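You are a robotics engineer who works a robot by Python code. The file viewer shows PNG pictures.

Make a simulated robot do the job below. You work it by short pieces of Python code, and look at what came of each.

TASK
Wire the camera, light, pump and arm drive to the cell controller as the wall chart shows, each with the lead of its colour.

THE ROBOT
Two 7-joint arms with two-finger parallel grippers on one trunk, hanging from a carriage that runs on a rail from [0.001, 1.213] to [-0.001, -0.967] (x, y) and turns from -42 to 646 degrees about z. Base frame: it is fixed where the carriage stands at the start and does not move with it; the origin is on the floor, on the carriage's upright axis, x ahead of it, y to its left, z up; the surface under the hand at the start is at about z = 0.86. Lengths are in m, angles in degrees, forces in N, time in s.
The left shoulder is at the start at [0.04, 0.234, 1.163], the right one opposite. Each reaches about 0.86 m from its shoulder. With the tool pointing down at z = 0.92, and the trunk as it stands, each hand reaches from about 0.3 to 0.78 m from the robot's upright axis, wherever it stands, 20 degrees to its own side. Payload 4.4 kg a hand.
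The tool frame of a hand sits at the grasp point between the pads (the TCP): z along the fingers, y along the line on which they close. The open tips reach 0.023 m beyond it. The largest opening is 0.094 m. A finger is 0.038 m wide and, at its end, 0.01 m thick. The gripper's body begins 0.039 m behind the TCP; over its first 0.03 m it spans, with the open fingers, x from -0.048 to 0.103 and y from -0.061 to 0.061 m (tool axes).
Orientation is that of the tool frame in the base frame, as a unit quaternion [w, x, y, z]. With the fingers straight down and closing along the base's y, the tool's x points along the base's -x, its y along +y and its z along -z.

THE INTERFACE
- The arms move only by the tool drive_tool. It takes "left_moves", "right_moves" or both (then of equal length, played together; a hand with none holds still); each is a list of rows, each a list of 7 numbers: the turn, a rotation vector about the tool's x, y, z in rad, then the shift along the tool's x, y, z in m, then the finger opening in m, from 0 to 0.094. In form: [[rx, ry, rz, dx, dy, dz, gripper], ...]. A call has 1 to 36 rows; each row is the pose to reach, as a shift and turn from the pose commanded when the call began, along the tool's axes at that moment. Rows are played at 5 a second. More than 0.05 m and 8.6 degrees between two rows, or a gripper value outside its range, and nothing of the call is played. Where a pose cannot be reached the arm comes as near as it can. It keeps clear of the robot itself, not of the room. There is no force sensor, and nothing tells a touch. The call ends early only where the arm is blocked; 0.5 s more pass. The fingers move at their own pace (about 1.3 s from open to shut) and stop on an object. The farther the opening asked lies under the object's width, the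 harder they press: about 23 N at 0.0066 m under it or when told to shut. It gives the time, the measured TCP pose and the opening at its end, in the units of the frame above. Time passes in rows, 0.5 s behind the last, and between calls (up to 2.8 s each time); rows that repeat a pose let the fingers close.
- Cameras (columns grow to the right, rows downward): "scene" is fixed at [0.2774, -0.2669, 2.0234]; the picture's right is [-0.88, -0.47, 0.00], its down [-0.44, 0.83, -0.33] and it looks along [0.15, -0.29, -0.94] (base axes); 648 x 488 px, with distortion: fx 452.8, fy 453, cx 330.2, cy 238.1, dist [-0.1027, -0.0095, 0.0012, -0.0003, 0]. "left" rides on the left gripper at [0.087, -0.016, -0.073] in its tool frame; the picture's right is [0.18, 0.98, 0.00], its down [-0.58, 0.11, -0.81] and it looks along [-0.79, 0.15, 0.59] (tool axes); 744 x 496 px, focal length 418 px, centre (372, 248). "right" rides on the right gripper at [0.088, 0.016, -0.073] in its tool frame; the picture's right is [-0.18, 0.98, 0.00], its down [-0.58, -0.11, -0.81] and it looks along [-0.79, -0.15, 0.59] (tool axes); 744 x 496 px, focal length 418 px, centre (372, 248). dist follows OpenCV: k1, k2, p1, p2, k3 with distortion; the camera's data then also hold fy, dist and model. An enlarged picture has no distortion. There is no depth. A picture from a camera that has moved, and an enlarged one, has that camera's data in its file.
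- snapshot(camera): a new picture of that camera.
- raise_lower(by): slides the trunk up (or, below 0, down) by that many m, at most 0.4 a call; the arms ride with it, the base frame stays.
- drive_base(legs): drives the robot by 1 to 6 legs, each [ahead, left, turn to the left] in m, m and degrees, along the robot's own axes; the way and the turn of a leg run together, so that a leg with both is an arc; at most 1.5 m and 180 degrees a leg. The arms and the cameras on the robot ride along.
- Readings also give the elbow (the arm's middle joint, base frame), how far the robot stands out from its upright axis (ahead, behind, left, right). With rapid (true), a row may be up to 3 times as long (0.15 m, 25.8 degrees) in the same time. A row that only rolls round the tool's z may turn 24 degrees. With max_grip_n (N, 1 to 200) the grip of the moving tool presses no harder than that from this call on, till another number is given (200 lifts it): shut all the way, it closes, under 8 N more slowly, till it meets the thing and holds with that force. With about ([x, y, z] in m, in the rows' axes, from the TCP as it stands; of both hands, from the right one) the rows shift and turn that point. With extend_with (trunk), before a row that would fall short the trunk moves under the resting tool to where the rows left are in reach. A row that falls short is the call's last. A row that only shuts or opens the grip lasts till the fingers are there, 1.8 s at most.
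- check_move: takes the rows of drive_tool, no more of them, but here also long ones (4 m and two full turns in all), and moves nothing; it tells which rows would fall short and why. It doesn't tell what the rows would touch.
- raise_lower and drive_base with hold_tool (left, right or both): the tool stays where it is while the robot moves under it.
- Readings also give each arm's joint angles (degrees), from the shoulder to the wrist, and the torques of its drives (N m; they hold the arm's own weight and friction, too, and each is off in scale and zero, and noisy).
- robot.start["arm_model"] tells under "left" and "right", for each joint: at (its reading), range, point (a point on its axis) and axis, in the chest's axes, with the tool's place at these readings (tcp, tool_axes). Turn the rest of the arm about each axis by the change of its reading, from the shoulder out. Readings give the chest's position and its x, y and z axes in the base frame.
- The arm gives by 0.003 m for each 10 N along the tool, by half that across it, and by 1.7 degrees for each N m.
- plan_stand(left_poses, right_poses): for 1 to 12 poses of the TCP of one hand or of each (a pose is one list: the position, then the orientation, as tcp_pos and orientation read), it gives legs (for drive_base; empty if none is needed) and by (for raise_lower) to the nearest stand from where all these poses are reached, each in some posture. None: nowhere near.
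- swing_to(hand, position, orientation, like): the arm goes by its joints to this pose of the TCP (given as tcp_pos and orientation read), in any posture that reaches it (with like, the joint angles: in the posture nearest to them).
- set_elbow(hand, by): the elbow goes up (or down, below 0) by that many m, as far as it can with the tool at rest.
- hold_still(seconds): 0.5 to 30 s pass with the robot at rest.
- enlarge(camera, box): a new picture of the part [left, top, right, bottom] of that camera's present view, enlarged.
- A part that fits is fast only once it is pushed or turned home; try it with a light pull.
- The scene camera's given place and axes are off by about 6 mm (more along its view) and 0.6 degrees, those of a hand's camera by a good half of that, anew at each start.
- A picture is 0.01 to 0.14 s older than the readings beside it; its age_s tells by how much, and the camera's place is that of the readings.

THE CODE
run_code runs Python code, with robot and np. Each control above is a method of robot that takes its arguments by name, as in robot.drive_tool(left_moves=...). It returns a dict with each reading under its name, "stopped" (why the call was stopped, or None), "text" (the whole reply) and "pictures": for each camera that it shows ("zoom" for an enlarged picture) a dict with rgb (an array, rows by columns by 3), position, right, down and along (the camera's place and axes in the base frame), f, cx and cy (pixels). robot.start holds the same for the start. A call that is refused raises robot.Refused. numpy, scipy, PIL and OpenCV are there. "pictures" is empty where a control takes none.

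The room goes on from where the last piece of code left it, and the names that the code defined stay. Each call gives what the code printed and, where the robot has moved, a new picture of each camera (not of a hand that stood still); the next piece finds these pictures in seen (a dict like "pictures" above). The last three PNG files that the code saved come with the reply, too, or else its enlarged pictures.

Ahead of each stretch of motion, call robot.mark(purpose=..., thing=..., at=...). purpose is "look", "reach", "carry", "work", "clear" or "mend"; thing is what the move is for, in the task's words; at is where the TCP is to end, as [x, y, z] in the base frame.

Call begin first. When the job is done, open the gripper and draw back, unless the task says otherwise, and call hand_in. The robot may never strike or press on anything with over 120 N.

Request:
begin()

```text
The code runs in /workdir/runs/start0.
t: 0.0
left_tcp_pos: [0.5639, -0.016, 1.259]
left_orientation: [0.0, 0.0, 1.0, 0.001]
left_opening: 0.0939
left_joint angles: [106.6, 3.2, -71.0, 60.6, 95.6, -115.2, 61.5]
left_joint torques: [31.38, 1.79, 9.88, -0.96, -0.12, -0.1, -0.07]
left_elbow: [0.3993, 0.2255, 1.2812]
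right_tcp_pos: [0.3251, -0.505, 1.2334]
right_orientation: [0.001, 0.0, 1.0, 0.0]
right_opening: 0.0939
right_joint angles: [20.1, 119.9, -5.0, 109.6, 122.3, -95.7, 14.6]
right_joint torques: [7.38, 10.97, 6.56, -3.24, -0.04, -0.15, -0.06]
right_elbow: [0.0042, -0.5591, 1.3468]
trunk travel left (down, up): [-0.3, 0.47]
robot x, y, heading: [0.0002, 0.0011, -0.2]
stands out: [0.617, 0.094, 0.307, 0.638]
chest position: [-0.0001, 0.0003, 1.163]
chest axes: [[1.0, 0.0, 0.0], [0.0, 1.0, 0.0], [0.0, 0.0, 1.0]]
at 0 s; pictures: scene, right, left
```

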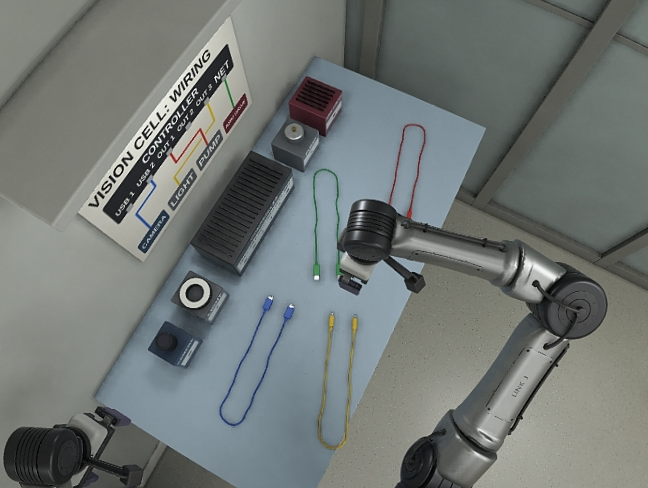

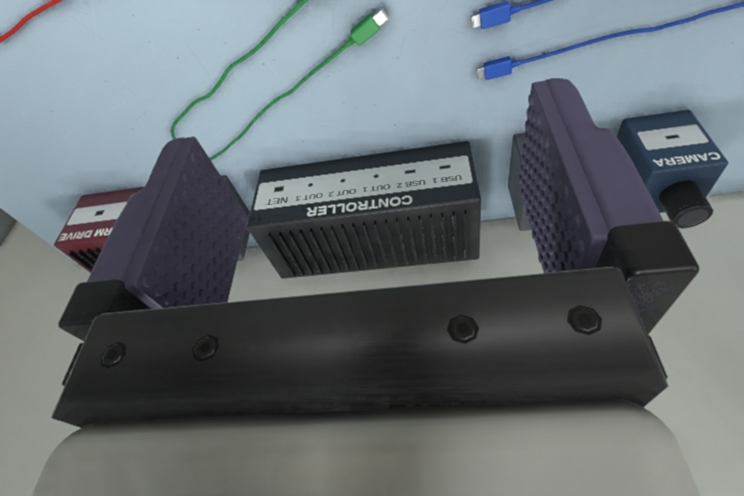

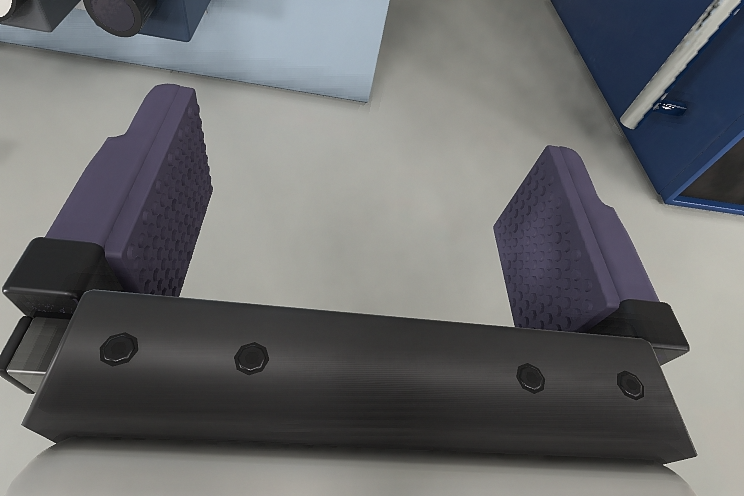

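```python
import numpy as np, cv2
from PIL import Image
print(robot.start.keys())
for k,v in robot.start['pictures'].items():
    print(k,{a:(b if a!='rgb' else b.shape) for a,b in v.items()})
print(robot.start['arm_model'])
def save(name,rgb): Image.fromarray(np.asarray(rgb).astype(np.uint8)).save(name)
z=robot.enlarge(camera='scene',box=[70,10,270,270])
print(z.keys()); print(z['text'])
zz=z['pictures']['zoom']; print({a:(b if a!='rgb' else b.shape) for a,b in zz.items()})
save('chart.png',zz['rgb'])
```

```text
dict_keys(['stopped', 'text', 't', 'left_tcp_pos', 'left_orientation', 'left_opening', 'left_joint angles', 'left_joint torques', 'left_elbow', 'right_tcp_pos', 'right_orientation', 'right_opening', 'right_joint angles', 'right_joint torques', 'right_elbow', 'trunk travel left (down, up)', 'robot x, y, heading', 'stands out', 'chest position', 'chest axes', 'pictures', 'arm_model'])
scene {'position': array([ 0.2774, -0.2669,  2.0234]), 'right': array([-0.8846, -0.4664,  0.    ]), 'down': array([-0.44  ,  0.8344, -0.3321]), 'along': array([ 0.1549, -0.2937, -0.9433]), 'f': 452.8, 'cx': 330.2, 'cy': 238.1, 'fy': 453.0, 'dist': array([-0.1027, -0.0095,  0.0012, -0.0003,  0.    ]), 'model': 'radial', 'age_s': 0.017, 'rgb': (488, 648, 3)}
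right {'position': array([ 0.2382, -0.4895,  1.3064]), 'right': array([ 1.848e-01,  9.828e-01, -6.000e-04]), 'down': array([ 0.582 , -0.1089,  0.8059]), 'along': array([ 0.7919, -0.1493, -0.592 ]), 'f': 418.1, 'cx': 372.0, 'cy': 248.0, 'age_s': 0.034, 'rgb': (496, 744, 3)}
left {'position': array([ 0.4773, -0.033 ,  1.3316]), 'right': array([-1.847e-01,  9.828e-01,  1.000e-04]), 'down': array([0.5823, 0.1094, 0.8056]), 'along': array([ 0.7918,  0.1488, -0.5925]), 'f': 418.1, 'cx': 372.0, 'cy': 248.0, 'age_s': 0.039, 'rgb': (496, 744, 3)}
{'left': {'at': [106.61, 3.23, -71.01, 60.64, 95.61, -115.17, 61.49], 'range': [[-66.0, 170.0], [-23.0, 147.0], [-147.0, 147.0], [2.0, 144.0], [-164.0, 164.0], [-115.0, 115.0], [-172.0, 172.0]], 'point': [[0.04, 0.1614, 0.0], [0.04, 0.2343, 0.0], [0.1475, 0.2407, 0.0321], [0.397, 0.2259, 0.1171], [0.4687, 0.1591, 0.1642], [0.5645, -0.0169, 0.2583], [0.5645, -0.0169, 0.2033]], 'axis': [[0.0, -1.0, 0.0], [-0.2859, 0.0, 0.9583], [-0.9567, -0.0563, -0.2854], [0.2879, -0.3249, -0.9008], [-0.4325, 0.7952, -0.425], [-0.8785, -0.4778, 0.0], [0.0001, -0.0003, 1.0]], 'slides': [False, False, False, False, False, False, False], 'tcp': [0.5644, -0.0169, 0.0963], 'tool_axes': [[-1.0, -0.0005, 0.0001], [-0.0005, 1.0, 0.0003], [-0.0001, 0.0003, -1.0]]}, 'right': {'at': [20.12, 119.93, -5.0, 109.59, 122.32, -95.68, 14.56], 'range': [[-66.0, 170.0], [-23.0, 147.0], [-147.0, 147.0], [2.0, 144.0], [-164.0, 164.0], [-115.0, 115.0], [-172.0, 172.0]], 'point': [[0.04, -0.1614, 0.0], [0.04, -0.2344, 0.0], [0.0207, -0.3317, 0.0526], [0.0058, -0.5603, 0.1839], [0.1111, -0.5603, 0.2109], [0.3244, -0.505, 0.2328], [0.3244, -0.505, 0.1778]], 'axis': [[0.0, -1.0, 0.0], [-0.939, 0.0, -0.344], [-0.1716, -0.8667, 0.4684], [-0.2151, 0.497, 0.8407], [0.9633, 0.2496, 0.0989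], [0.2508, -0.968, 0.0004], [0.0, -0.0004, -1.0]], 'slides': [False, False, False, False, False, False, False], 'tcp': [0.3244, -0.5051, 0.0708], 'tool_axes': [[-1.0, 0.0006, 0.0], [0.0006, 1.0, -0.0004], [0.0, -0.0004, -1.0]]}}
dict_keys(['stopped', 'text', '1.74 times; it has an f, cx and cy of its own', 'pictures'])
1.74 times; it has an f, cx and cy of its own
{'position': array([ 0.2774, -0.2669,  2.0234]), 'right': array([-0.8846, -0.4664,  0.    ]), 'down': array([-0.44  ,  0.8344, -0.3321]), 'along': array([ 0.1549, -0.2937, -0.9433]), 'f': 788.5, 'cx': 621.5, 'cy': 430.1, 'age_s': 0.017, 'rgb': (488, 648, 3)}
at 0 s; pictures: chart.png
```

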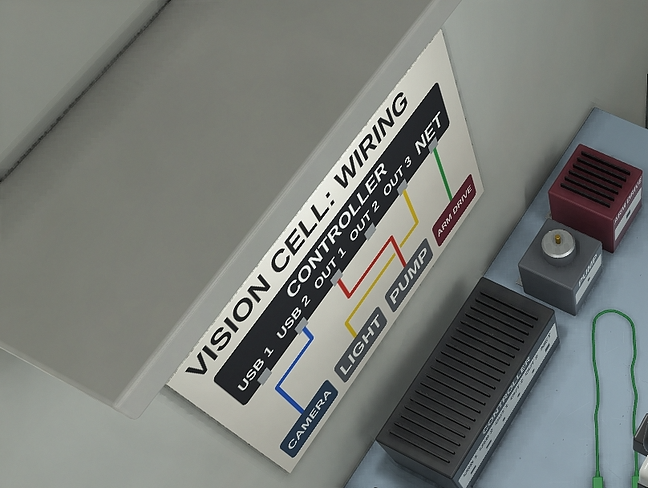

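```python
def zoom(cam,box,name=None):
    z=robot.enlarge(camera=cam,box=[int(b) for b in box])['pictures']['zoom']
    if name: save(name,z['rgb'])
    return z
z1=zoom('scene',[100,60,260,260],'a.png')
z2=zoom('scene',[245,255,375,345],'b.png')
z3=zoom('right',[230,120,500,290],'c.png')
```

```text
at 0 s; pictures: a.png, b.png, c.png
```

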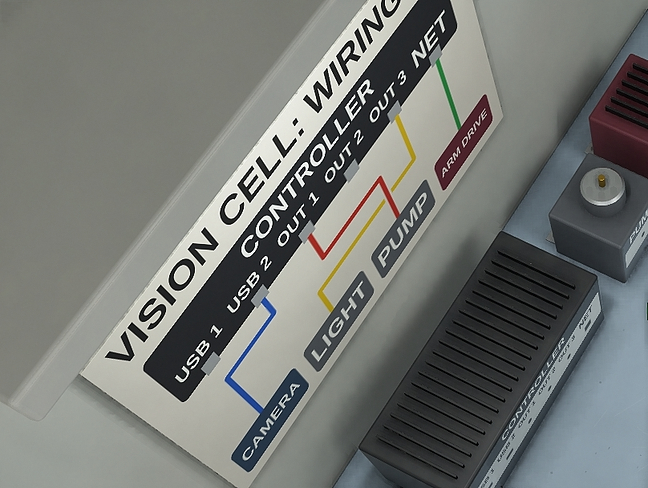

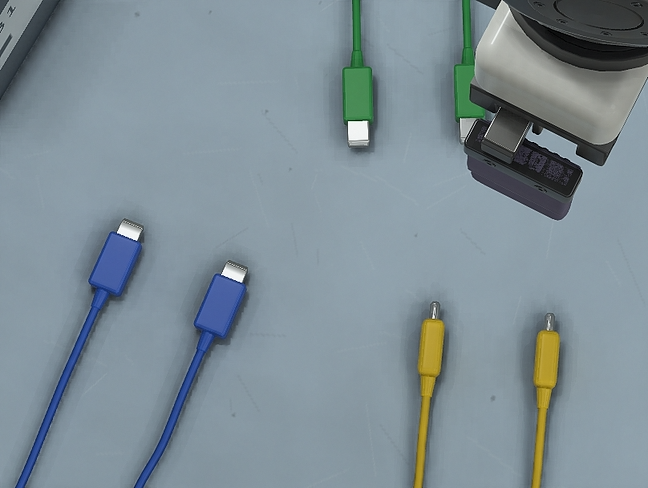

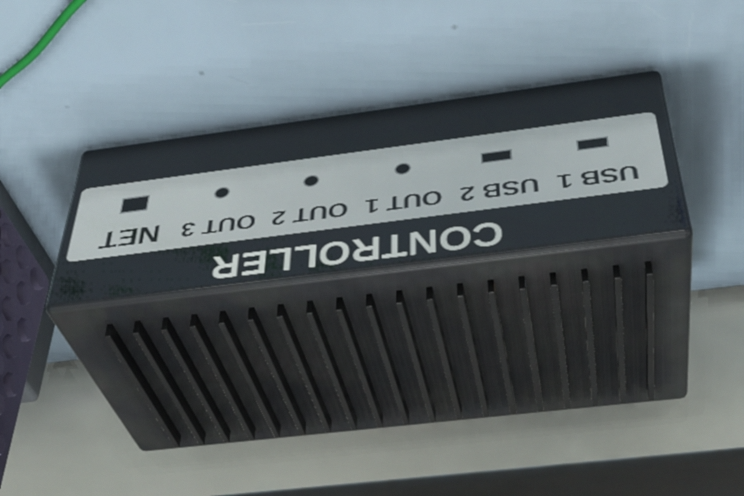

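```python
from scipy.spatial.transform import Rotation as Rot
def ray(p,u,v):
    if 'dist' in p:
        K=np.array([[p['f'],0,p['cx']],[0,p.get('fy',p['f']),p['cy']],[0,0,1]])
        x,y=cv2.undistortPoints(np.array([[[u,v]]],float),K,np.array(p['dist'])).ravel()
    else:
        x,y=(u-p['cx'])/p['f'],(v-p['cy'])/p['f']
    d=np.array(p['along'])+x*np.array(p['right'])+y*np.array(p['down'])
    return np.array(p['position'],float),d/np.linalg.norm(d)
def onz(p,u,v,z):
    o,d=ray(p,u,v); return o+d*(z-o[2])/d[2]
def onplane(p,u,v,p0,n):
    o,d=ray(p,u,v); return o+d*np.dot(np.array(p0)-o,n)/np.dot(d,n)
def proj(p,X):
    X=np.array(X,float)-p['position']
    x,y,z=X@p['right'],X@p['down'],X@p['along']
    x/=z;y/=z
    if 'dist' in p:
        k1,k2,p1,p2,k3=p['dist']; r2=x*x+y*y; s=1+k1*r2+k2*r2*r2
        x,y=x*s+2*p1*x*y+p2*(r2+2*x*x), y*s+p1*(r2+2*y*y)+2*p2*x*y
    return np.array([p['f']*x+p['cx'],p.get('fy',p['f'])*y+p['cy']])
def tri(obs):
    A=np.zeros((3,3));b=np.zeros(3);rs=[ray(*o) for o in obs]
    for o,d in rs:
        M=np.eye(3)-np.outer(d,d);A+=M;b+=M@o
    X=np.linalg.solve(A,b)
    return X,[float(np.linalg.norm(np.cross(X-o,d))) for o,d in rs]
np.set_printoptions(precision=4,suppress=True)
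S0=robot.start['pictures']['scene'];R0=robot.start['pictures']['right'];L0=robot.start['pictures']['left']
zplug=z2; zctlR=z3
zR2=zoom('right',[330,0,560,110],'a.png')
zR3=zoom('right',[590,90,744,240],'b.png')
zR4=zoom('right',[30,160,190,280],'c.png')
for n,(u,v) in dict(c1=(316,56),c2=(486,128),c3=(96,398),cam=(175,345),light=(197,297),pump=(296,143),arm=(317,105),red=(410,217),redloop=(414,124),yl=(335,448),bl=(232,425),gl=(326,170)).items():
    print(n,onz(S0,u,v,0.86))
```

```text
c1 [ 0.8012 -1.1616  0.86  ]
c2 [ 0.2145 -1.1652  0.86  ]
c3 [0.7919 0.0241 0.86  ]
cam [ 0.6845 -0.188   0.86  ]
light [ 0.7019 -0.3206  0.86  ]
pump [ 0.6971 -0.8458  0.86  ]
arm [ 0.7065 -0.9937  0.86  ]
red [ 0.3012 -0.7876  0.86  ]
redloop [ 0.4148 -1.0712  0.86  ]
yl [ 0.2106 -0.1649  0.86  ]
bl [ 0.4551 -0.0932  0.86  ]
gl [ 0.5763 -0.8076  0.86  ]
at 0 s; pictures: a.png, b.png, c.png
```

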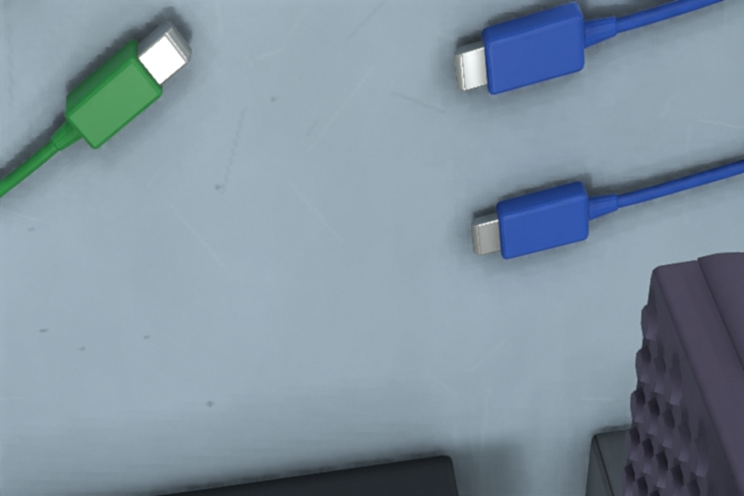

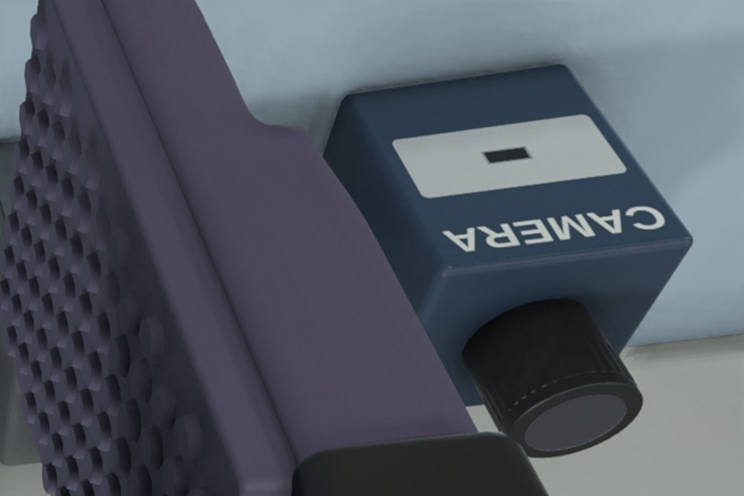

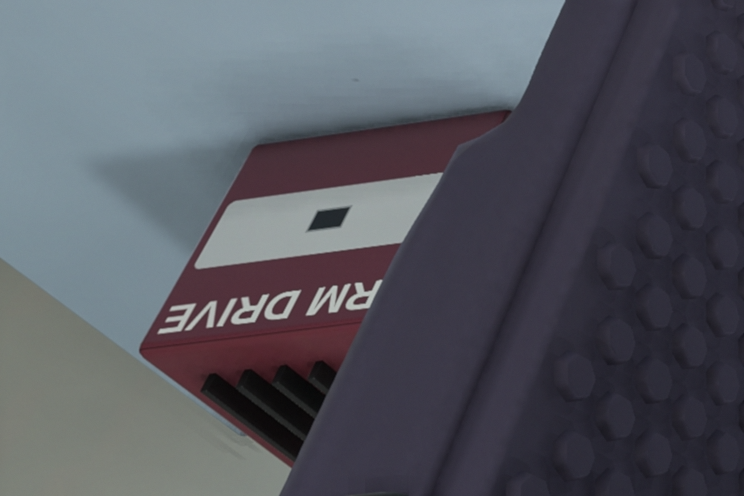

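```python
zS2=zoom('scene',[130,260,260,380],'a.png')
zS3=zoom('scene',[250,65,380,180],'b.png')
zS4=zoom('scene',[300,110,470,290],'c.png')
```

```text
at 0 s; pictures: a.png, b.png, c.png
```

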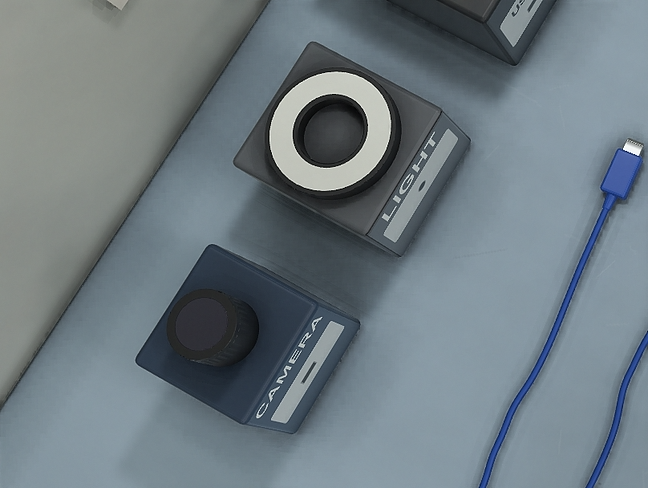

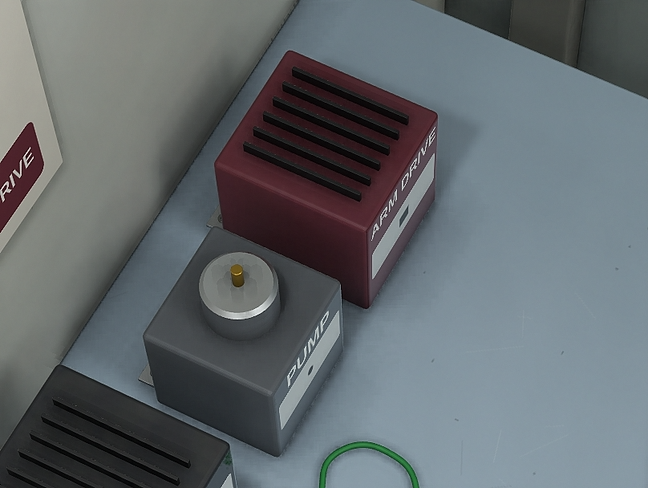

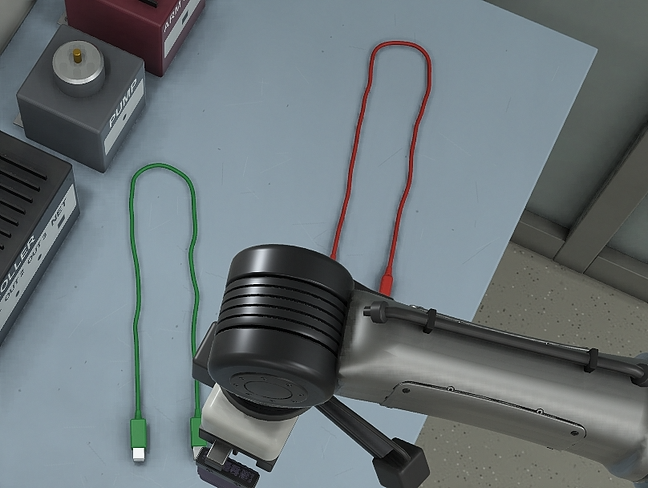

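```python
zS5=zoom('scene',[180,140,310,285],'a.png')
print('blueA tip',tri([(zplug,132,224),(zR2,476,236)]))
print('blueA back',tri([(zplug,107,291),(zR2,586,210)]))
print('blueB back',tri([(zplug,212,333),(zR2,582,36)]))
print('green back',tri([(zplug,357,68),(zR2,82,128)]))
print('cam top corner +y',tri([(zS2,246,424),(zR3,690,241)]))
print('cam bottom corner +y',tri([(zS2,296,432),(zR3,566,66)]))
print('cam bottom corner -y',tri([(zS2,360,323),(zR3,347,95)]))
print('cam top corner -y',tri([(zS2,322,305),(zR3,446,270)]))
print('cam socket',tri([(zS2,310,373),(zR3,507,155)]))
print('arm socket',tri([(zS3,404,216),(zR4,328,218)]))
print('arm top -y',tri([(zS3,437,112),(zR4,141,350)]))
print('arm bot -y',tri([(zS3,436,198),(zR4,256,146)]))
zl=zoom('left',[0,0,400,120],'b.png')
```

```text
blueA tip (array([ 0.534 , -0.4174,  0.8432]), [0.0008156291621231654, 0.0008156291621231229])
blueA back (array([ 0.5265, -0.3797,  0.8499]), [0.0011975762887254612, 0.0011975762887253018])
blueB back (array([ 0.4665, -0.3859,  0.8482]), [0.0004223024521869464, 0.0004223024521867722])
green back (array([ 0.4691, -0.551 ,  0.8411]), [0.0014325980371178602, 0.0014325980371183334])
cam top corner +y (array([ 0.6278, -0.1549,  0.9502]), [0.0015648040058022126, 0.00156480400580224])
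cam bottom corner +y (array([ 0.6276, -0.1549,  0.8542]), [0.000648165368549668, 0.0006481653685500863])
cam bottom corner -y (array([ 0.6302, -0.2306,  0.8498]), [0.0005521420661747141, 0.000552142066174841])
cam top corner -y (array([ 0.6261, -0.2326,  0.9512]), [0.0013841167177607032, 0.00138411671776054])
cam socket (array([ 0.6267, -0.1927,  0.8984]), [0.001103744104170726, 0.001103744104170749])
arm socket (array([ 0.6282, -0.9691,  0.896 ]), [0.006348242456479546, 0.006348242456479289])
arm top -y (array([ 0.6313, -1.0236,  0.9457]), [0.006167531800138206, 0.006167531800138407])
arm bot -y (array([ 0.6288, -1.021 ,  0.8511]), [0.0056337458308983734, 0.005633745830898512])
at 0 s; pictures: a.png, b.png
```

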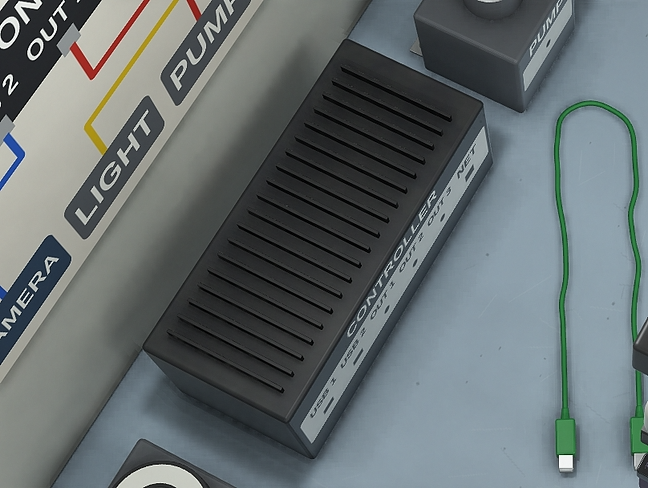

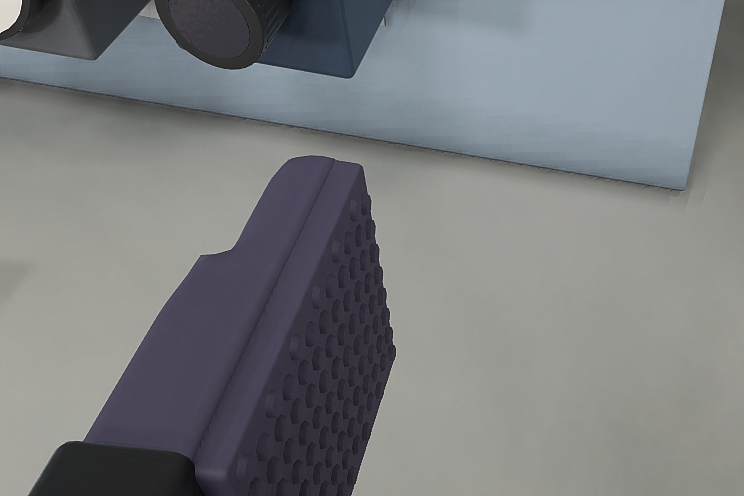

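```python
zg1=zoom('scene',[320,215,440,305],'a.png')
zg2=zoom('scene',[40,385,180,488],'b.png')
def q2R(q): return Rot.from_quat([q[1],q[2],q[3],q[0]]).as_matrix()
def R2q(R):
    q=Rot.from_matrix(R).as_quat(); return [float(q[3]),float(q[0]),float(q[1]),float(q[2])]
st=robot.start
for h,P in (('left',L0),('right',R0)):
    R=q2R(st[h+'_orientation']);t=np.array(st[h+'_tcp_pos'])
    print(h,R.T@(P['position']-t),R.T@P['right'],R.T@P['down'],R.T@P['along'])
R=q2R(st['left_orientation']);t=np.array(st['left_tcp_pos'])
for n,(u,v),y in [('tipnear',(194,89),-0.047),('tipfar',(213,189),-0.047),('basenear',(122,260),-0.047),('tipnear2',(549,146),0.047),('tipfar2',(493,227),0.047),('basenear2',(606,312),0.047)]:
    X=onplane(L0,u,v,t+R[:,1]*y,R[:,1]); print(n,R.T@(X-t))
zf=zoom('left',[470,130,700,340],'c.png')
```

```text
left [ 0.0866 -0.0169 -0.0726] [0.1847 0.9828 0.0019] [-0.5823  0.111  -0.8054] [-0.7918  0.1476  0.5928]
right [ 0.0868  0.0155 -0.0732] [-0.1848  0.9828  0.001 ] [-0.5836 -0.1089 -0.8047] [-0.7907 -0.1493  0.5936]
tipnear [ 0.0241 -0.047   0.0139]
tipfar [-0.0106 -0.047   0.0154]
basenear [ 0.0232 -0.047  -0.0334]
tipnear2 [0.0186 0.047  0.0214]
tipfar2 [-0.0196  0.047   0.0223]
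basenear2 [ 0.0171  0.047  -0.0306]
at 0 s; pictures: a.png, b.png, c.png
```

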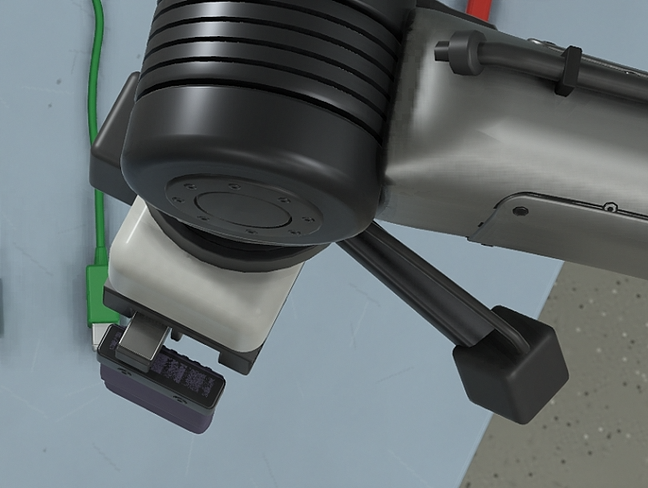

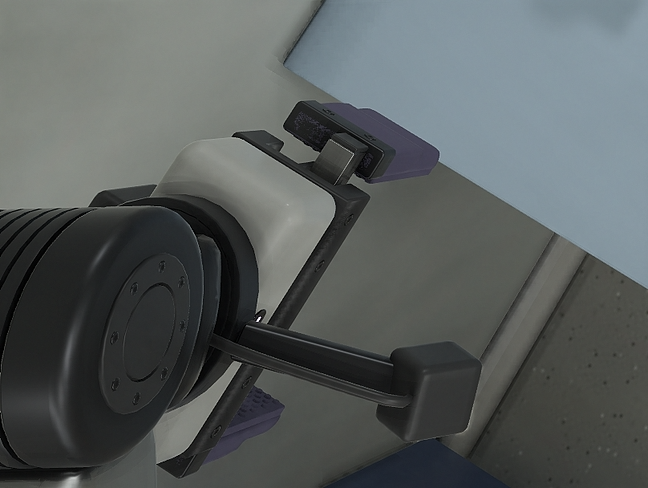

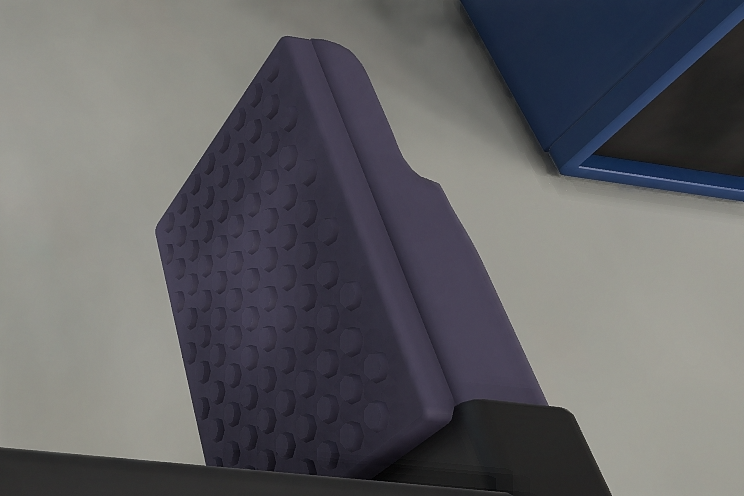

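```python
for u,v in [(2,104),(108,2),(79,212),(142,262),(253,104),(232,17)]:
    print((u,v),onplane(S0,u,v,[0.805,0,0],[1,0,0]))
zs=onplane(S0,2,104,[0.805,0,0],[1,0,0])[2]
for u,v in [(52,226),(226,2),(2,195)]: print('shelf',onz(S0,u,v,zs))
names=['USB1','USB2','OUT1','OUT2','OUT3','NET']
sp=[(328,405),(358,357),(387,310),(415,263),(443,218),(469,173)]
rp=[(592,144),(496,156),(403,169),(311,181),(222,192),(135,204)]
for n,a,b in zip(names,sp,rp): print(n,tri([(zS5,*a),(zctlR,*b)]))
print('top+y',tri([(zS5,287,420),(zctlR,691,233)]))
print('bot+y',tri([(zS5,314,458),(zctlR,659,72)]))
print('top-y',tri([(zS5,483,101),(zctlR,48,309)]))
print('bot-y',tri([(zS5,492,163),(zctlR,84,152)]))
for n,p,pts in [('blueA',zplug,[(133,220),(124,239),(107,293),(110,233),(142,244)]),('yelA',zplug,[(435,302),(433,320),(429,375),(420,340),(444,342)]),('yelB',zplug,[(550,313),(549,331),(545,387)]),('greenA',zplug,[(358,146),(358,121),(357,68),(344,95),(373,95)])]:
    print(n,[onz(p,u,v,0.858)[:2] for u,v in pts])
print('light',onplane(zS2,423,186,[0.628,0,0],[1,0,0]),'pump',onplane(zS3,311,371,[0.628,0,0],[1,0,0]))
za=zoom('right',[345,0,400,50],'a.png');zb=zoom('right',[462,0,532,90],'b.png');zc=zoom('scene',[310,295,390,345],'c.png')
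```

```text
(2, 104) [ 0.805  -0.3708  1.5792]
(108, 2) [ 0.805  -0.5811  1.5606]
(79, 212) [ 0.805  -0.3248  1.3173]
(142, 262) [ 0.805  -0.3206  1.0212]
(253, 104) [ 0.805  -0.8231  1.0112]
(232, 17) [ 0.805  -0.8267  1.3126]
shelf [ 0.6273 -0.2754  1.5792]
shelf [ 0.6296 -0.6363  1.5792]
shelf [ 0.7105 -0.2754  1.5792]
USB1 (array([ 0.6321, -0.4634,  0.891 ]), [0.0025690914049410385, 0.0025690914049410663])
USB2 (array([ 0.6318, -0.5092,  0.8906]), [0.003033405504680195, 0.003033405504679989])
OUT1 (array([ 0.6312, -0.5546,  0.8915]), [0.0034869967967969904, 0.003486996796796977])
OUT2 (array([ 0.6317, -0.6009,  0.8908]), [0.0038111313067465485, 0.00381113130674648])
OUT3 (array([ 0.631 , -0.6463,  0.8911]), [0.0041422878728811455, 0.004142287872880862])
NET (array([ 0.6319, -0.6923,  0.8906]), [0.004559328754182006, 0.004559328754182211])
top+y (array([ 0.6323, -0.4273,  0.9557]), [0.0015938832001448449, 0.0015938832001447876])
bot+y (array([ 0.6325, -0.4266,  0.8466]), [0.0016157835287681727, 0.0016157835287682835])
top-y (array([ 0.6332, -0.7287,  0.9537]), [0.004088066886252163, 0.004088066886252013])
bot-y (array([ 0.6331, -0.7276,  0.8444]), [0.0050712899532119595, 0.005071289953212082])
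blueA [array([ 0.531 , -0.4169]), array([ 0.53  , -0.4059]), array([ 0.5234, -0.3771]), array([ 0.5382, -0.4053]), array([ 0.5203, -0.4081])]
yelA [array([ 0.3696, -0.4529]), array([ 0.3662, -0.4441]), array([ 0.3548, -0.418 ]), array([ 0.3673, -0.4318]), array([ 0.3558, -0.4367])]
yelB [array([ 0.3139, -0.4758]), array([ 0.3102, -0.4672]), array([ 0.299 , -0.4405])]
greenA [array([ 0.4449, -0.5077]), array([ 0.4514, -0.5198]), array([ 0.4659, -0.5455]), array([ 0.4649, -0.529 ]), array([ 0.4511, -0.5362])]
light [ 0.628  -0.3226  0.8946] pump [ 0.628  -0.8192  0.9034]
at 0 s; pictures: a.png, b.png, c.png
```

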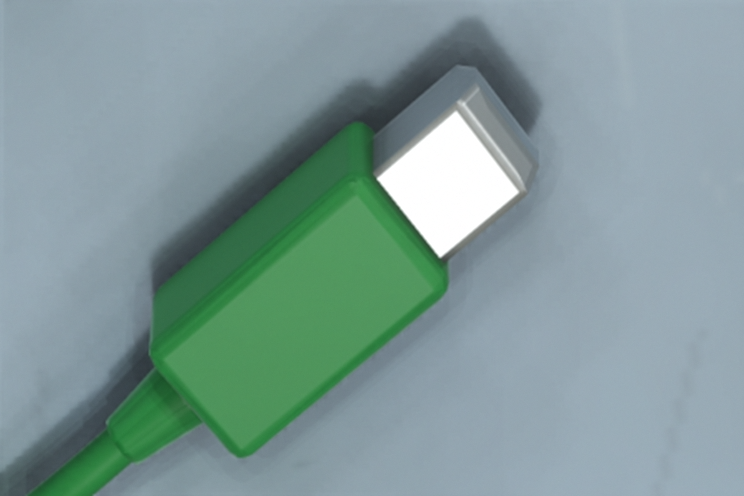

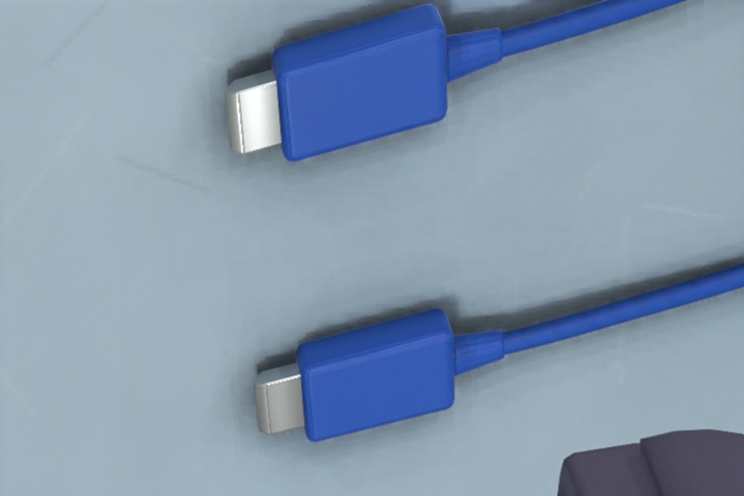

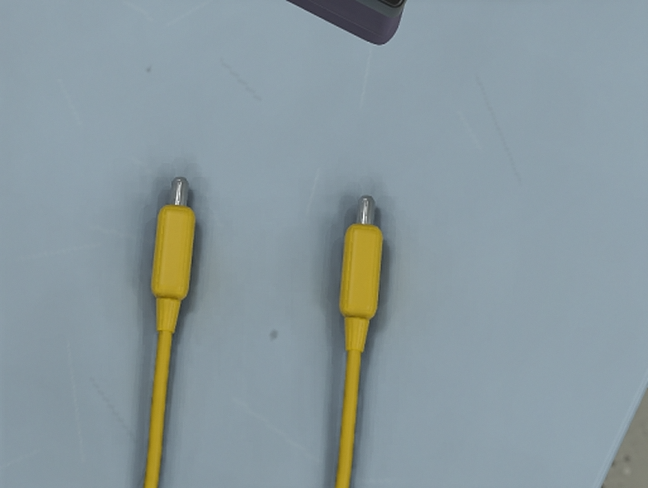

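```python
import pickle
from scipy.spatial.transform import Slerp
from scipy.interpolate import PchipInterpolator
print('wall -y',onz(S0,456,197,0),onz(S0,647,290,0))
def Rt(yaw,tilt=0.0,roll=0.0):
    # yaw: heading of the plug (tool -x); tilt: fingers lean forward; roll about the heading
    R0_=np.diag([-1.,1,-1])
    return Rot.from_euler('z',yaw,degrees=True).as_matrix()@Rot.from_euler('x',roll,degrees=True).as_matrix()@Rot.from_euler('y',-tilt,degrees=True).as_matrix()@R0_
def ypr(R):
    e=Rot.from_matrix(R@np.diag([-1.,1,-1])).as_euler('ZXY',degrees=True); return np.array([e[0],-e[2],e[1]])
CMD={h:dict(p=np.array(st[h+'_tcp_pos'],float),R=Rt(0),g=0.094) for h in ('left','right')}
CMD['right']['p']=np.array([0.3248,-0.505,1.2335])
LOG=[dict(cmd=dict(CMD['right']),r={k:v for k,v in st.items() if k!='pictures'},pic=R0,name='start')]
def plan(hand,wps,vmax=0.035,wmax=7.0,nmin=3,hold=0):
    # wps: list of (p,(yaw,tilt,roll),g); smooth path from the commanded pose through them
    c=CMD[hand]
    K=[np.r_[c['p'],ypr(c['R']),c['g']]]+[np.r_[np.array(p,float),(list(a)+[0,0])[:3],g] for p,a,g in wps]
    K=np.array(K)
    seg=[max(np.linalg.norm(b[:3]-a[:3])/vmax,np.linalg.norm(b[3:6]-a[3:6])/wmax,1e-3) for a,b in zip(K[:-1],K[1:])]
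    s=np.r_[0,np.cumsum(seg)]
    f=PchipInterpolator(s,K,axis=0) if len(K)>2 else (lambda x: K[0]+(K[1]-K[0])*x/s[-1])
    n=max(nmin,int(np.ceil(s[-1]*1.35))+1)
    while True:
        tt=np.arange(1,n+1)/n; a=0.25
        e=np.where(tt<a,tt**2/(2*a*(1-a)),np.where(tt>1-a,1-(1-tt)**2/(2*a*(1-a)),(tt-a/2)/(1-a)))
        P=[f(x*s[-1]) for x in e]; P+= [P[-1]]*hold
        poses=[(k[:3],Rt(*k[3:6]),float(np.clip(k[6],0,0.094))) for k in P]
        pp=[(c['p'],c['R'],0)]+poses
        if all(np.linalg.norm(b[0]-a_[0])<0.048 and np.degrees(Rot.from_matrix(a_[1].T@b[1]).magnitude())<8.4 for a_,b in zip(pp[:-1],pp[1:])): return poses
        n+=1
def rows_of(hand,poses):
    c=CMD[hand]
    return [[*map(float,Rot.from_matrix(c['R'].T@R).as_rotvec()),*map(float,c['R'].T@(p-c['p'])),float(g)] for p,R,g in poses]
def check(hand,poses):
    return robot.check_move(**{hand+'_moves':rows_of(hand,poses)})['text']
def run(hand,poses,name='',**kw):
    assert len(poses)<=36,len(poses)
    r=robot.drive_tool(**{hand+'_moves':rows_of(hand,poses)},**kw)
    p,R,g=poses[-1]; CMD[hand]=dict(p=np.array(p),R=R,g=g)
    mp=np.array(r[hand+'_tcp_pos']);mR=q2R(r[hand+'_orientation'])
    print(name,'t',r['t'],'stopped',r['stopped'],'n',len(poses),'tcp',mp,'err mm',(mp-p)*1000,'ypr',ypr(mR),'open',r[hand+'_opening'])
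    print('   joints',r[hand+'_joint angles'],'tq',r[hand+'_joint torques'],'elbow',r[hand+'_elbow'],'chest',r['chest position'])
    if r['stopped']: print(r['text'])
    LOG.append(dict(cmd=dict(CMD[hand]),r={k:v for k,v in r.items() if k!='pictures'},pic=r['pictures'].get(hand),name=name,hand=hand))
    return r
def hd(y): return np.array([np.cos(np.radians(y)),np.sin(np.radians(y)),0])
UP=np.array([0,0,1.])
pA=np.array([0.528,-0.386,0.853]);yA=-102
pre=pA-0.04*hd(yA)+0.11*UP
ps=plan('right',[(pre,(yA,0),0.05)])
print(len(ps),check('right',ps))
def Q(p,y,t=0): return [*map(float,p),*R2q(Rt(y,t))]
print(robot.plan_stand(right_poses=[Q([0.528,-0.386,0.873],-102),Q([0.467,-0.39,0.873],-102),Q([0.6,-0.19,0.91],0),Q([0.6,-0.51,0.91],0)])['text'])
print(robot.plan_stand(right_poses=[Q([0.36,-0.43,0.873],-67),Q([0.305,-0.45,0.873],-67),Q([0.6,-0.32,0.91],0),Q([0.6,-0.646,0.91],0)])['text'])
print(robot.plan_stand(right_poses=[Q([0.458,-0.53,0.873],119),Q([0.40,-0.56,0.873],119),Q([0.6,-0.97,0.91],0),Q([0.6,-0.69,0.91],0)])['text'])
```

```text
wall -y [ 0.1602 -1.3775  0.    ] [-0.8714 -1.3784  0.    ]
21 every row is in reach
legs: [[-0.0001, -0.0762, 0.0], [0.0, 0.0, 15.0]]
by: 0.0
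legs: [[-0.0001, -0.0762, 0.0], [0.0, 0.0, 15.0]]
by: 0.0
legs: [[-0.0006, -0.5262, 0.0], [0.0, 0.0, 15.0]]
by: 0.0
at 0 s; pictures: scene
```

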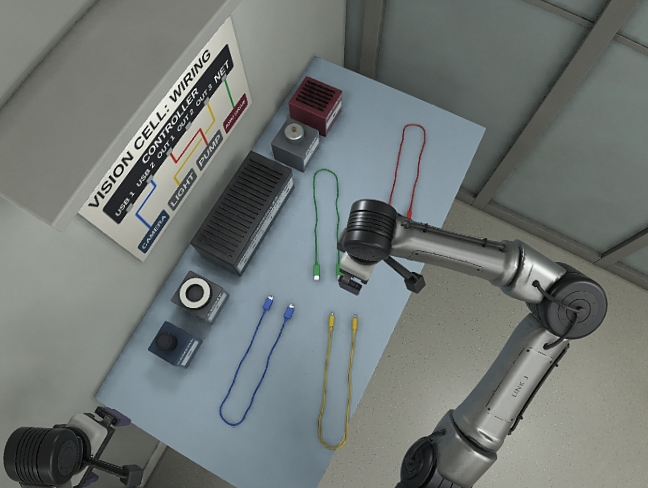

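```python
def chk(hand,lst):
    return check(hand,[(np.array(p,float),Rt(*a),0.03) for p,a in lst])
print(chk('right',[([0.528,-0.386,0.873],(-102,)),([0.53,-0.3,0.95],(-50,)),([0.56,-0.19,0.95],(0,)),([0.61,-0.19,0.91],(0,))]))
print(chk('right',[([0.467,-0.386,0.873],(-102,)),([0.5,-0.45,0.95],(-50,)),([0.56,-0.51,0.95],(0,)),([0.61,-0.51,0.91],(0,))]))
print(chk('right',[([0.36,-0.43,0.873],(-67,)),([0.56,-0.32,0.95],(0,)),([0.61,-0.32,0.91],(0,))]))
print(chk('right',[([0.305,-0.45,0.873],(-67,)),([0.56,-0.646,0.95],(0,)),([0.61,-0.646,0.91],(0,))]))
print(chk('right',[([0.305,-0.45,0.873],(-67,)),([0.56,-0.646,0.95],(0,8)),([0.61,-0.646,0.91],(0,8))]))
```

```text
right hand would fall short: row 3, 4 (row 3: joint 1, 2 at its end (1 is at the shoulder); short by 0.032 m and 13.0 degrees; another posture of the arm reaches the last pose; with extend_with the robot looks for a place from which the rows are in reach)
right hand would fall short: row 4 (row 4: joint 1, 2 at its end (1 is at the shoulder); short by 0.009 m and 0.0 degrees; another posture of the arm reaches the last pose; with extend_with the robot looks for a place from which the rows are in reach)
every row is in reach
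right hand would fall short: row 3 (row 3: the arm is stretched; short by 0.008 m and 0.0 degrees; the last pose is in reach with the trunk moved by -0.05 m; with extend_with the robot looks for a place from which the rows are in reach)
every row is in reach
at 0 s; pictures: scene
```

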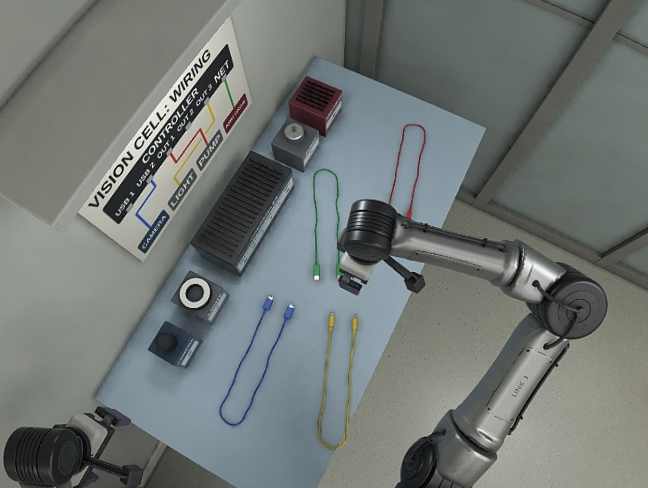

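```python
from scipy.optimize import least_squares
AM=robot.start['arm_model']
def fk(hand,q,chest=(0,0,1.163)):
    m=AM[hand];R=np.eye(3);t=np.zeros(3);pts=[]
    for i in range(7):
        a=np.array(m['axis'][i]);a/=np.linalg.norm(a);p=np.array(m['point'][i])
        pts.append(R@p+t+chest)
        Ri=Rot.from_rotvec(a*np.radians(q[i]-m['at'][i])).as_matrix()
        t=R@(p-Ri@p)+t;R=R@Ri
    return R@np.array(m['tcp'])+t+chest,R@np.array(m['tool_axes']).T,pts
def ik(hand,p,R,q0,ez=None,chest=(0,0,1.163)):
    rg=np.array(AM[hand]['range'])
    def res(q):
        P,Rr,pts=fk(hand,q,np.array(chest))
        r=list((P-p)*1000)+list(np.degrees(Rot.from_matrix(Rr.T@R).as_rotvec())*3)
        if ez is not None: r.append((pts[3][2]-ez)*30)
        return np.r_[r,(q-q0)*0.002]
    s=least_squares(res,np.clip(q0,rg[:,0]+.1,rg[:,1]-.1),bounds=(rg[:,0],rg[:,1]))
    P,Rr,pts=fk(hand,s.x,np.array(chest))
    return s.x.round(0),round(float(np.linalg.norm(P-p)),4),pts[3]
for p,y in [(pre,-102),([0.528,-0.386,0.873],-102),([0.467,-0.386,0.873],-102),([0.61,-0.19,0.91],0),([0.61,-0.51,0.91],0),([0.36,-0.43,0.873],-67),([0.305,-0.45,0.873],-67),([0.6,-0.646,0.91],0)]:
    for ez in (1.1,1.16,1.22):
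        print(p,y,ez,*ik('right',np.array(p),Rt(y),np.array([80,40,60,70,20,-70,60.]),ez))
```

```text
[ 0.5363 -0.3469  0.963 ] -102 1.1 [ 72.  56. -71.  97.  81. -95. 141.] 0.0 [ 0.2654 -0.5283  1.0997]
[ 0.5363 -0.3469  0.963 ] -102 1.16 [ 90.  57. -96.  97.  89. -84. 142.] 0.0 [ 0.2691 -0.5322  1.1597]
[ 0.5363 -0.3469  0.963 ] -102 1.22 [ 107.   54. -121.   97.   98.  -72.  141.] 0.0 [ 0.2763 -0.5211  1.2196]
[0.528, -0.386, 0.873] -102 1.1 [ 72.  60. -86.  93.  80. -79. 136.] 0.0 [ 0.2475 -0.5412  1.0997]
[0.528, -0.386, 0.873] -102 1.16 [  92.   58. -115.   93.   90.  -67.  138.] 0.0 [ 0.2651 -0.5353  1.1596]
[0.528, -0.386, 0.873] -102 1.22 [ 108.   51. -140.   93.  102.  -54.  136.] 0.0 [ 0.2885 -0.5105  1.2196]
[0.467, -0.386, 0.873] -102 1.1 [ 67.  67. -82. 106.  78. -80. 142.] 0.0 [ 0.2026 -0.5672  1.0996]
[0.467, -0.386, 0.873] -102 1.16 [  93.   65. -115.  106.   85.  -68.  144.] 0.0 [ 0.222  -0.5632  1.1595]
[0.467, -0.386, 0.873] -102 1.22 [ 112.   58. -142.  106.   93.  -55.  144.] 0.0 [ 0.2472 -0.5427  1.2196]
[0.61, -0.19, 0.91] 0 1.1 [ 79.  32. -86.  80.  81. -86.  47.] 0.0 [ 0.3674 -0.4075  1.0997]
[0.61, -0.19, 0.91] 0 1.16 [  91.   31. -107.   80.   94.  -74.   48.] 0.0 [ 0.3765 -0.4015  1.1597]
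[0.61, -0.19, 0.91] 0 1.22 [ 102.   26. -128.   80.  109.  -61.   45.] 0.0 [ 0.384  -0.3746  1.2195]
[0.61, -0.51, 0.91] 0 1.1 [ 74.  52. -76.  59.  81. -86.   6.] 0.0 [ 0.2841 -0.5129  1.0996]
[0.61, -0.51, 0.91] 0 1.16 [  92.   52. -112.   59.  102.  -73.    6.] 0.0 [ 0.2948 -0.5105  1.1594]
[0.61, -0.51, 0.91] 0 1.22 [ 106.   44. -147.   59.  128.  -60.   -1.] 0.0 [ 0.3185 -0.4808  1.2173]
[0.36, -0.43, 0.873] -67 1.1 [ 20.  81. -37. 122.  74. -80. 105.] 0.0 [ 0.0893 -0.6015  1.0998]
[0.36, -0.43, 0.873] -67 1.16 [ 101.   83. -126.  122.   78.  -69.  108.] 0.0 [ 0.1118 -0.6032  1.1588]
[0.36, -0.43, 0.873] -67 1.22 [ 120.   80. -147.  122.   79.  -65.  109.] 0.0 [ 0.122  -0.6007  1.1803]
[0.305, -0.45, 0.873] -67 1.1 [-41.  79.  22. 128.  71. -80. 101.] 0.0 [ 0.0242 -0.6045  1.0998]
[0.305, -0.45, 0.873] -67 1.16 [-66.  85.  43. 128.  73. -73. 103.] 0.0 [ 0.0384 -0.6093  1.1372]
[0.305, -0.45, 0.873] -67 1.22 [-66.  85.  43. 128.  73. -73. 103.] 0.0 [ 0.0384 -0.6093  1.1372]
[0.6, -0.646, 0.91] 0 1.1 [ 76.  28.  62.  19. -53. -89. -44.] 0.0 [ 0.3502 -0.4366  1.099 ]
[0.6, -0.646, 0.91] 0 1.16 [  90.   41. -147.   19.  145.  -74.  -30.] 0.0001 [ 0.3329 -0.4683  1.1369]
[0.6, -0.646, 0.91] 0 1.22 [ 80.  36.   6.   2.  -0. -84. -36.] 0.0001 [ 0.3421 -0.4566  1.1393]
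at 0 s; pictures: none, as the robot has not moved
```

```python
TL=[([0.528,-0.386,0.873],-102),([0.467,-0.386,0.873],-102),([0.61,-0.19,0.91],0),([0.61,-0.51,0.91],0),([0.36,-0.43,0.873],-67),([0.305,-0.45,0.873],-67),([0.6,-0.646,0.91],0)]
TR=[([0.46,-0.535,0.873],119),([0.40,-0.56,0.873],119),([0.61,-0.97,0.91],0),([0.61,-0.69,0.91],0),([0.35,-0.77,0.873],112),([0.30,-0.79,0.873],112),([0.61,-0.555,0.91],0)]
for by,dz in [(-0.57,0),(-0.57,0.08)]:
    print('---',by,dz)
    for h,T,q0 in (('left',TL,[70,40,-70,80,80,-80,0.]),('right',TR,[70,40,-70,80,80,-80,0.])):
        for p,y in T:
            print(h,p,y,*ik(h,np.array(p),Rt(y),np.array(q0),1.1+dz*0.4,chest=(0,by,1.163+dz)))
```

```text
--- -0.57 0
left [0.528, -0.386, 0.873] -102 [ 79.  39. -95.  98.  80. -79. -42.] 0.0 [ 0.3439 -0.1237  1.1   ]
left [0.467, -0.386, 0.873] -102 [ 78.  44. -96. 111.  77. -80. -33.] 0.0 [ 0.3249 -0.0988  1.1   ]
left [0.61, -0.19, 0.91] 0 [ 76.  48. -81.  75.  81. -86.  26.] 0.0 [ 0.3047 -0.0764  1.1   ]
left [0.61, -0.51, 0.91] 0 [ 80.  17. -88.  72.  81. -86.  56.] 0.0 [ 0.4024 -0.2589  1.1   ]
left [0.36, -0.43, 0.873] -67 [  79.   41. -103.  130.   71.  -80.   24.] 0.0 [ 0.3342 -0.1106  1.0999]
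left [0.305, -0.45, 0.873] -67 [  80.   37. -107.  137.   67.  -81.   36.] 0.0 [ 0.3499 -0.1327  1.0999]
left [0.6, -0.646, 0.91] 0 [ 80.  -2. -89.  56.  81. -86.  59.] 0.0 [ 0.4074 -0.3832  1.1   ]
right [0.46, -0.535, 0.873] 119 [  81.   12. -100.   96.   80.  -79.  -33.] 0.0 [ 0.4075 -0.8512  1.1   ]
right [0.4, -0.56, 0.873] 119 [  81.   16. -102.  110.   77.  -80.  -23.] 0.0 [ 0.4025 -0.8805  1.1   ]
right [0.61, -0.97, 0.91] 0 [ 75.  49. -80.  73.  81. -86.  23.] 0.0 [ 0.2995 -1.0688  1.1   ]
right [0.61, -0.69, 0.91] 0 [ 80.  24. -88.  77.  81. -86.  53.] 0.0 [ 0.3888 -0.9292  1.1   ]
right [0.35, -0.77, 0.873] 112 [  77.   53. -101.  133.   69.  -80.  -29.] 0.0 [ 0.2835 -1.0836  1.1   ]
right [0.3, -0.79, 0.873] 112 [  75.   58. -103.  142.   65.  -81.  -25.] 0.0 [ 0.2535 -1.1072  1.1   ]
right [0.61, -0.555, 0.91] 0 [ 80.   6. -89.  63.  81. -86.  58.] 0.0 [ 0.4104 -0.8125  1.1   ]
--- -0.57 0.08
left [0.528, -0.386, 0.873] -102 [ 70.  37. -95.  92.  73. -74. -44.] 0.0 [ 0.3392 -0.1373  1.132 ]
left [0.467, -0.386, 0.873] -102 [ 69.  42. -97. 105.  69. -75. -35.] 0.0 [ 0.3198 -0.1107  1.132 ]
left [0.61, -0.19, 0.91] 0 [ 66.  45. -76.  69.  75. -81.  23.] 0.0 [ 0.3038 -0.0922  1.132 ]
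left [0.61, -0.51, 0.91] 0 [ 72.  14. -88.  67.  75. -81.  53.] 0.0 [ 0.3934 -0.2725  1.132 ]
left [0.36, -0.43, 0.873] -67 [  70.   40. -106.  123.   61.  -75.   22.] 0.0 [ 0.3266 -0.1195  1.1319]
left [0.305, -0.45, 0.873] -67 [  72.   36. -113.  130.   57.  -76.   34.] 0.0 [ 0.3408 -0.1398  1.1319]
left [0.6, -0.646, 0.91] 0 [ 72.  -5. -89.  49.  75. -81.  55.] 0.0 [ 0.3933 -0.3998  1.132 ]
right [0.46, -0.535, 0.873] 119 [  74.   10. -103.   90.   73.  -74.  -35.] 0.0 [ 0.3971 -0.841   1.132 ]
right [0.4, -0.56, 0.873] 119 [  74.   15. -106.  104.   69.  -75.  -25.] 0.0 [ 0.3925 -0.8723  1.132 ]
right [0.61, -0.97, 0.91] 0 [ 65.  46. -75.  67.  75. -81.  20.] 0.0 [ 0.2993 -1.0526  1.132 ]
right [0.61, -0.69, 0.91] 0 [ 72.  22. -87.  71.  75. -81.  50.] 0.0 [ 0.3812 -0.9158  1.132 ]
right [0.35, -0.77, 0.873] 112 [  66.   50. -102.  126.   59.  -76.  -31.] 0.0 [ 0.2773 -1.0738  1.132 ]
right [0.3, -0.79, 0.873] 112 [  64.   56. -104.  134.   53.  -76.  -27.] 0.0 [ 0.2468 -1.0978  1.132 ]
right [0.61, -0.555, 0.91] 0 [ 73.   4. -89.  57.  75. -81.  54.] 0.0 [ 0.3989 -0.7974  1.132 ]
at 0 s; pictures: none, as the robot has not moved
```

```python
robot.mark(purpose='reach',thing='blue lead',at=[0.564,-0.586,1.259])
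r=robot.drive_base(legs=[[0,-0.57,0]])
print(r['text'])
for h in ('left','right'):
    CMD[h]=dict(p=np.array(r[h+'_tcp_pos'],float),R=q2R(r[h+'_orientation']),g=0.094)
    LOG.append(dict(cmd=dict(CMD[h]),r={k:v for k,v in r.items() if k!='pictures'},pic=r['pictures'].get(h),name='base',hand=h))
rb=r
```

```text
t: 3.3
left_tcp_pos: [0.5644, -0.5791, 1.2576]
left_orientation: [0.0, -0.001, 1.0, 0.001]
left_opening: 0.0939
left_joint angles: [106.6, 3.2, -71.0, 60.6, 95.6, -115.2, 61.5]
left_joint torques: [31.36, 1.22, 9.57, -0.25, -0.08, -0.01, 0.08]
left_elbow: [0.3961, -0.3376, 1.2795]
right_tcp_pos: [0.3239, -1.0682, 1.2332]
right_orientation: [0.001, -0.001, 1.0, 0.0]
right_opening: 0.0939
right_joint angles: [20.1, 119.9, -5.0, 109.6, 122.3, -95.7, 14.6]
right_joint torques: [7.13, 11.31, 6.69, -3.65, -0.07, -0.13, 0.01]
right_elbow: [0.0066, -1.1284, 1.3476]
trunk travel left (down, up): [-0.3, 0.47]
robot x, y, heading: [0.0008, -0.5638, 0.3]
stands out: [0.617, 0.094, 0.307, 0.637]
chest position: [0.0002, -0.5621, 1.1638]
chest axes: [[1.0, 0.0016, 0.0], [-0.0016, 1.0, 0.0006], [0.0, -0.0006, 1.0]]
at 3 s; pictures: scene, right, left
```

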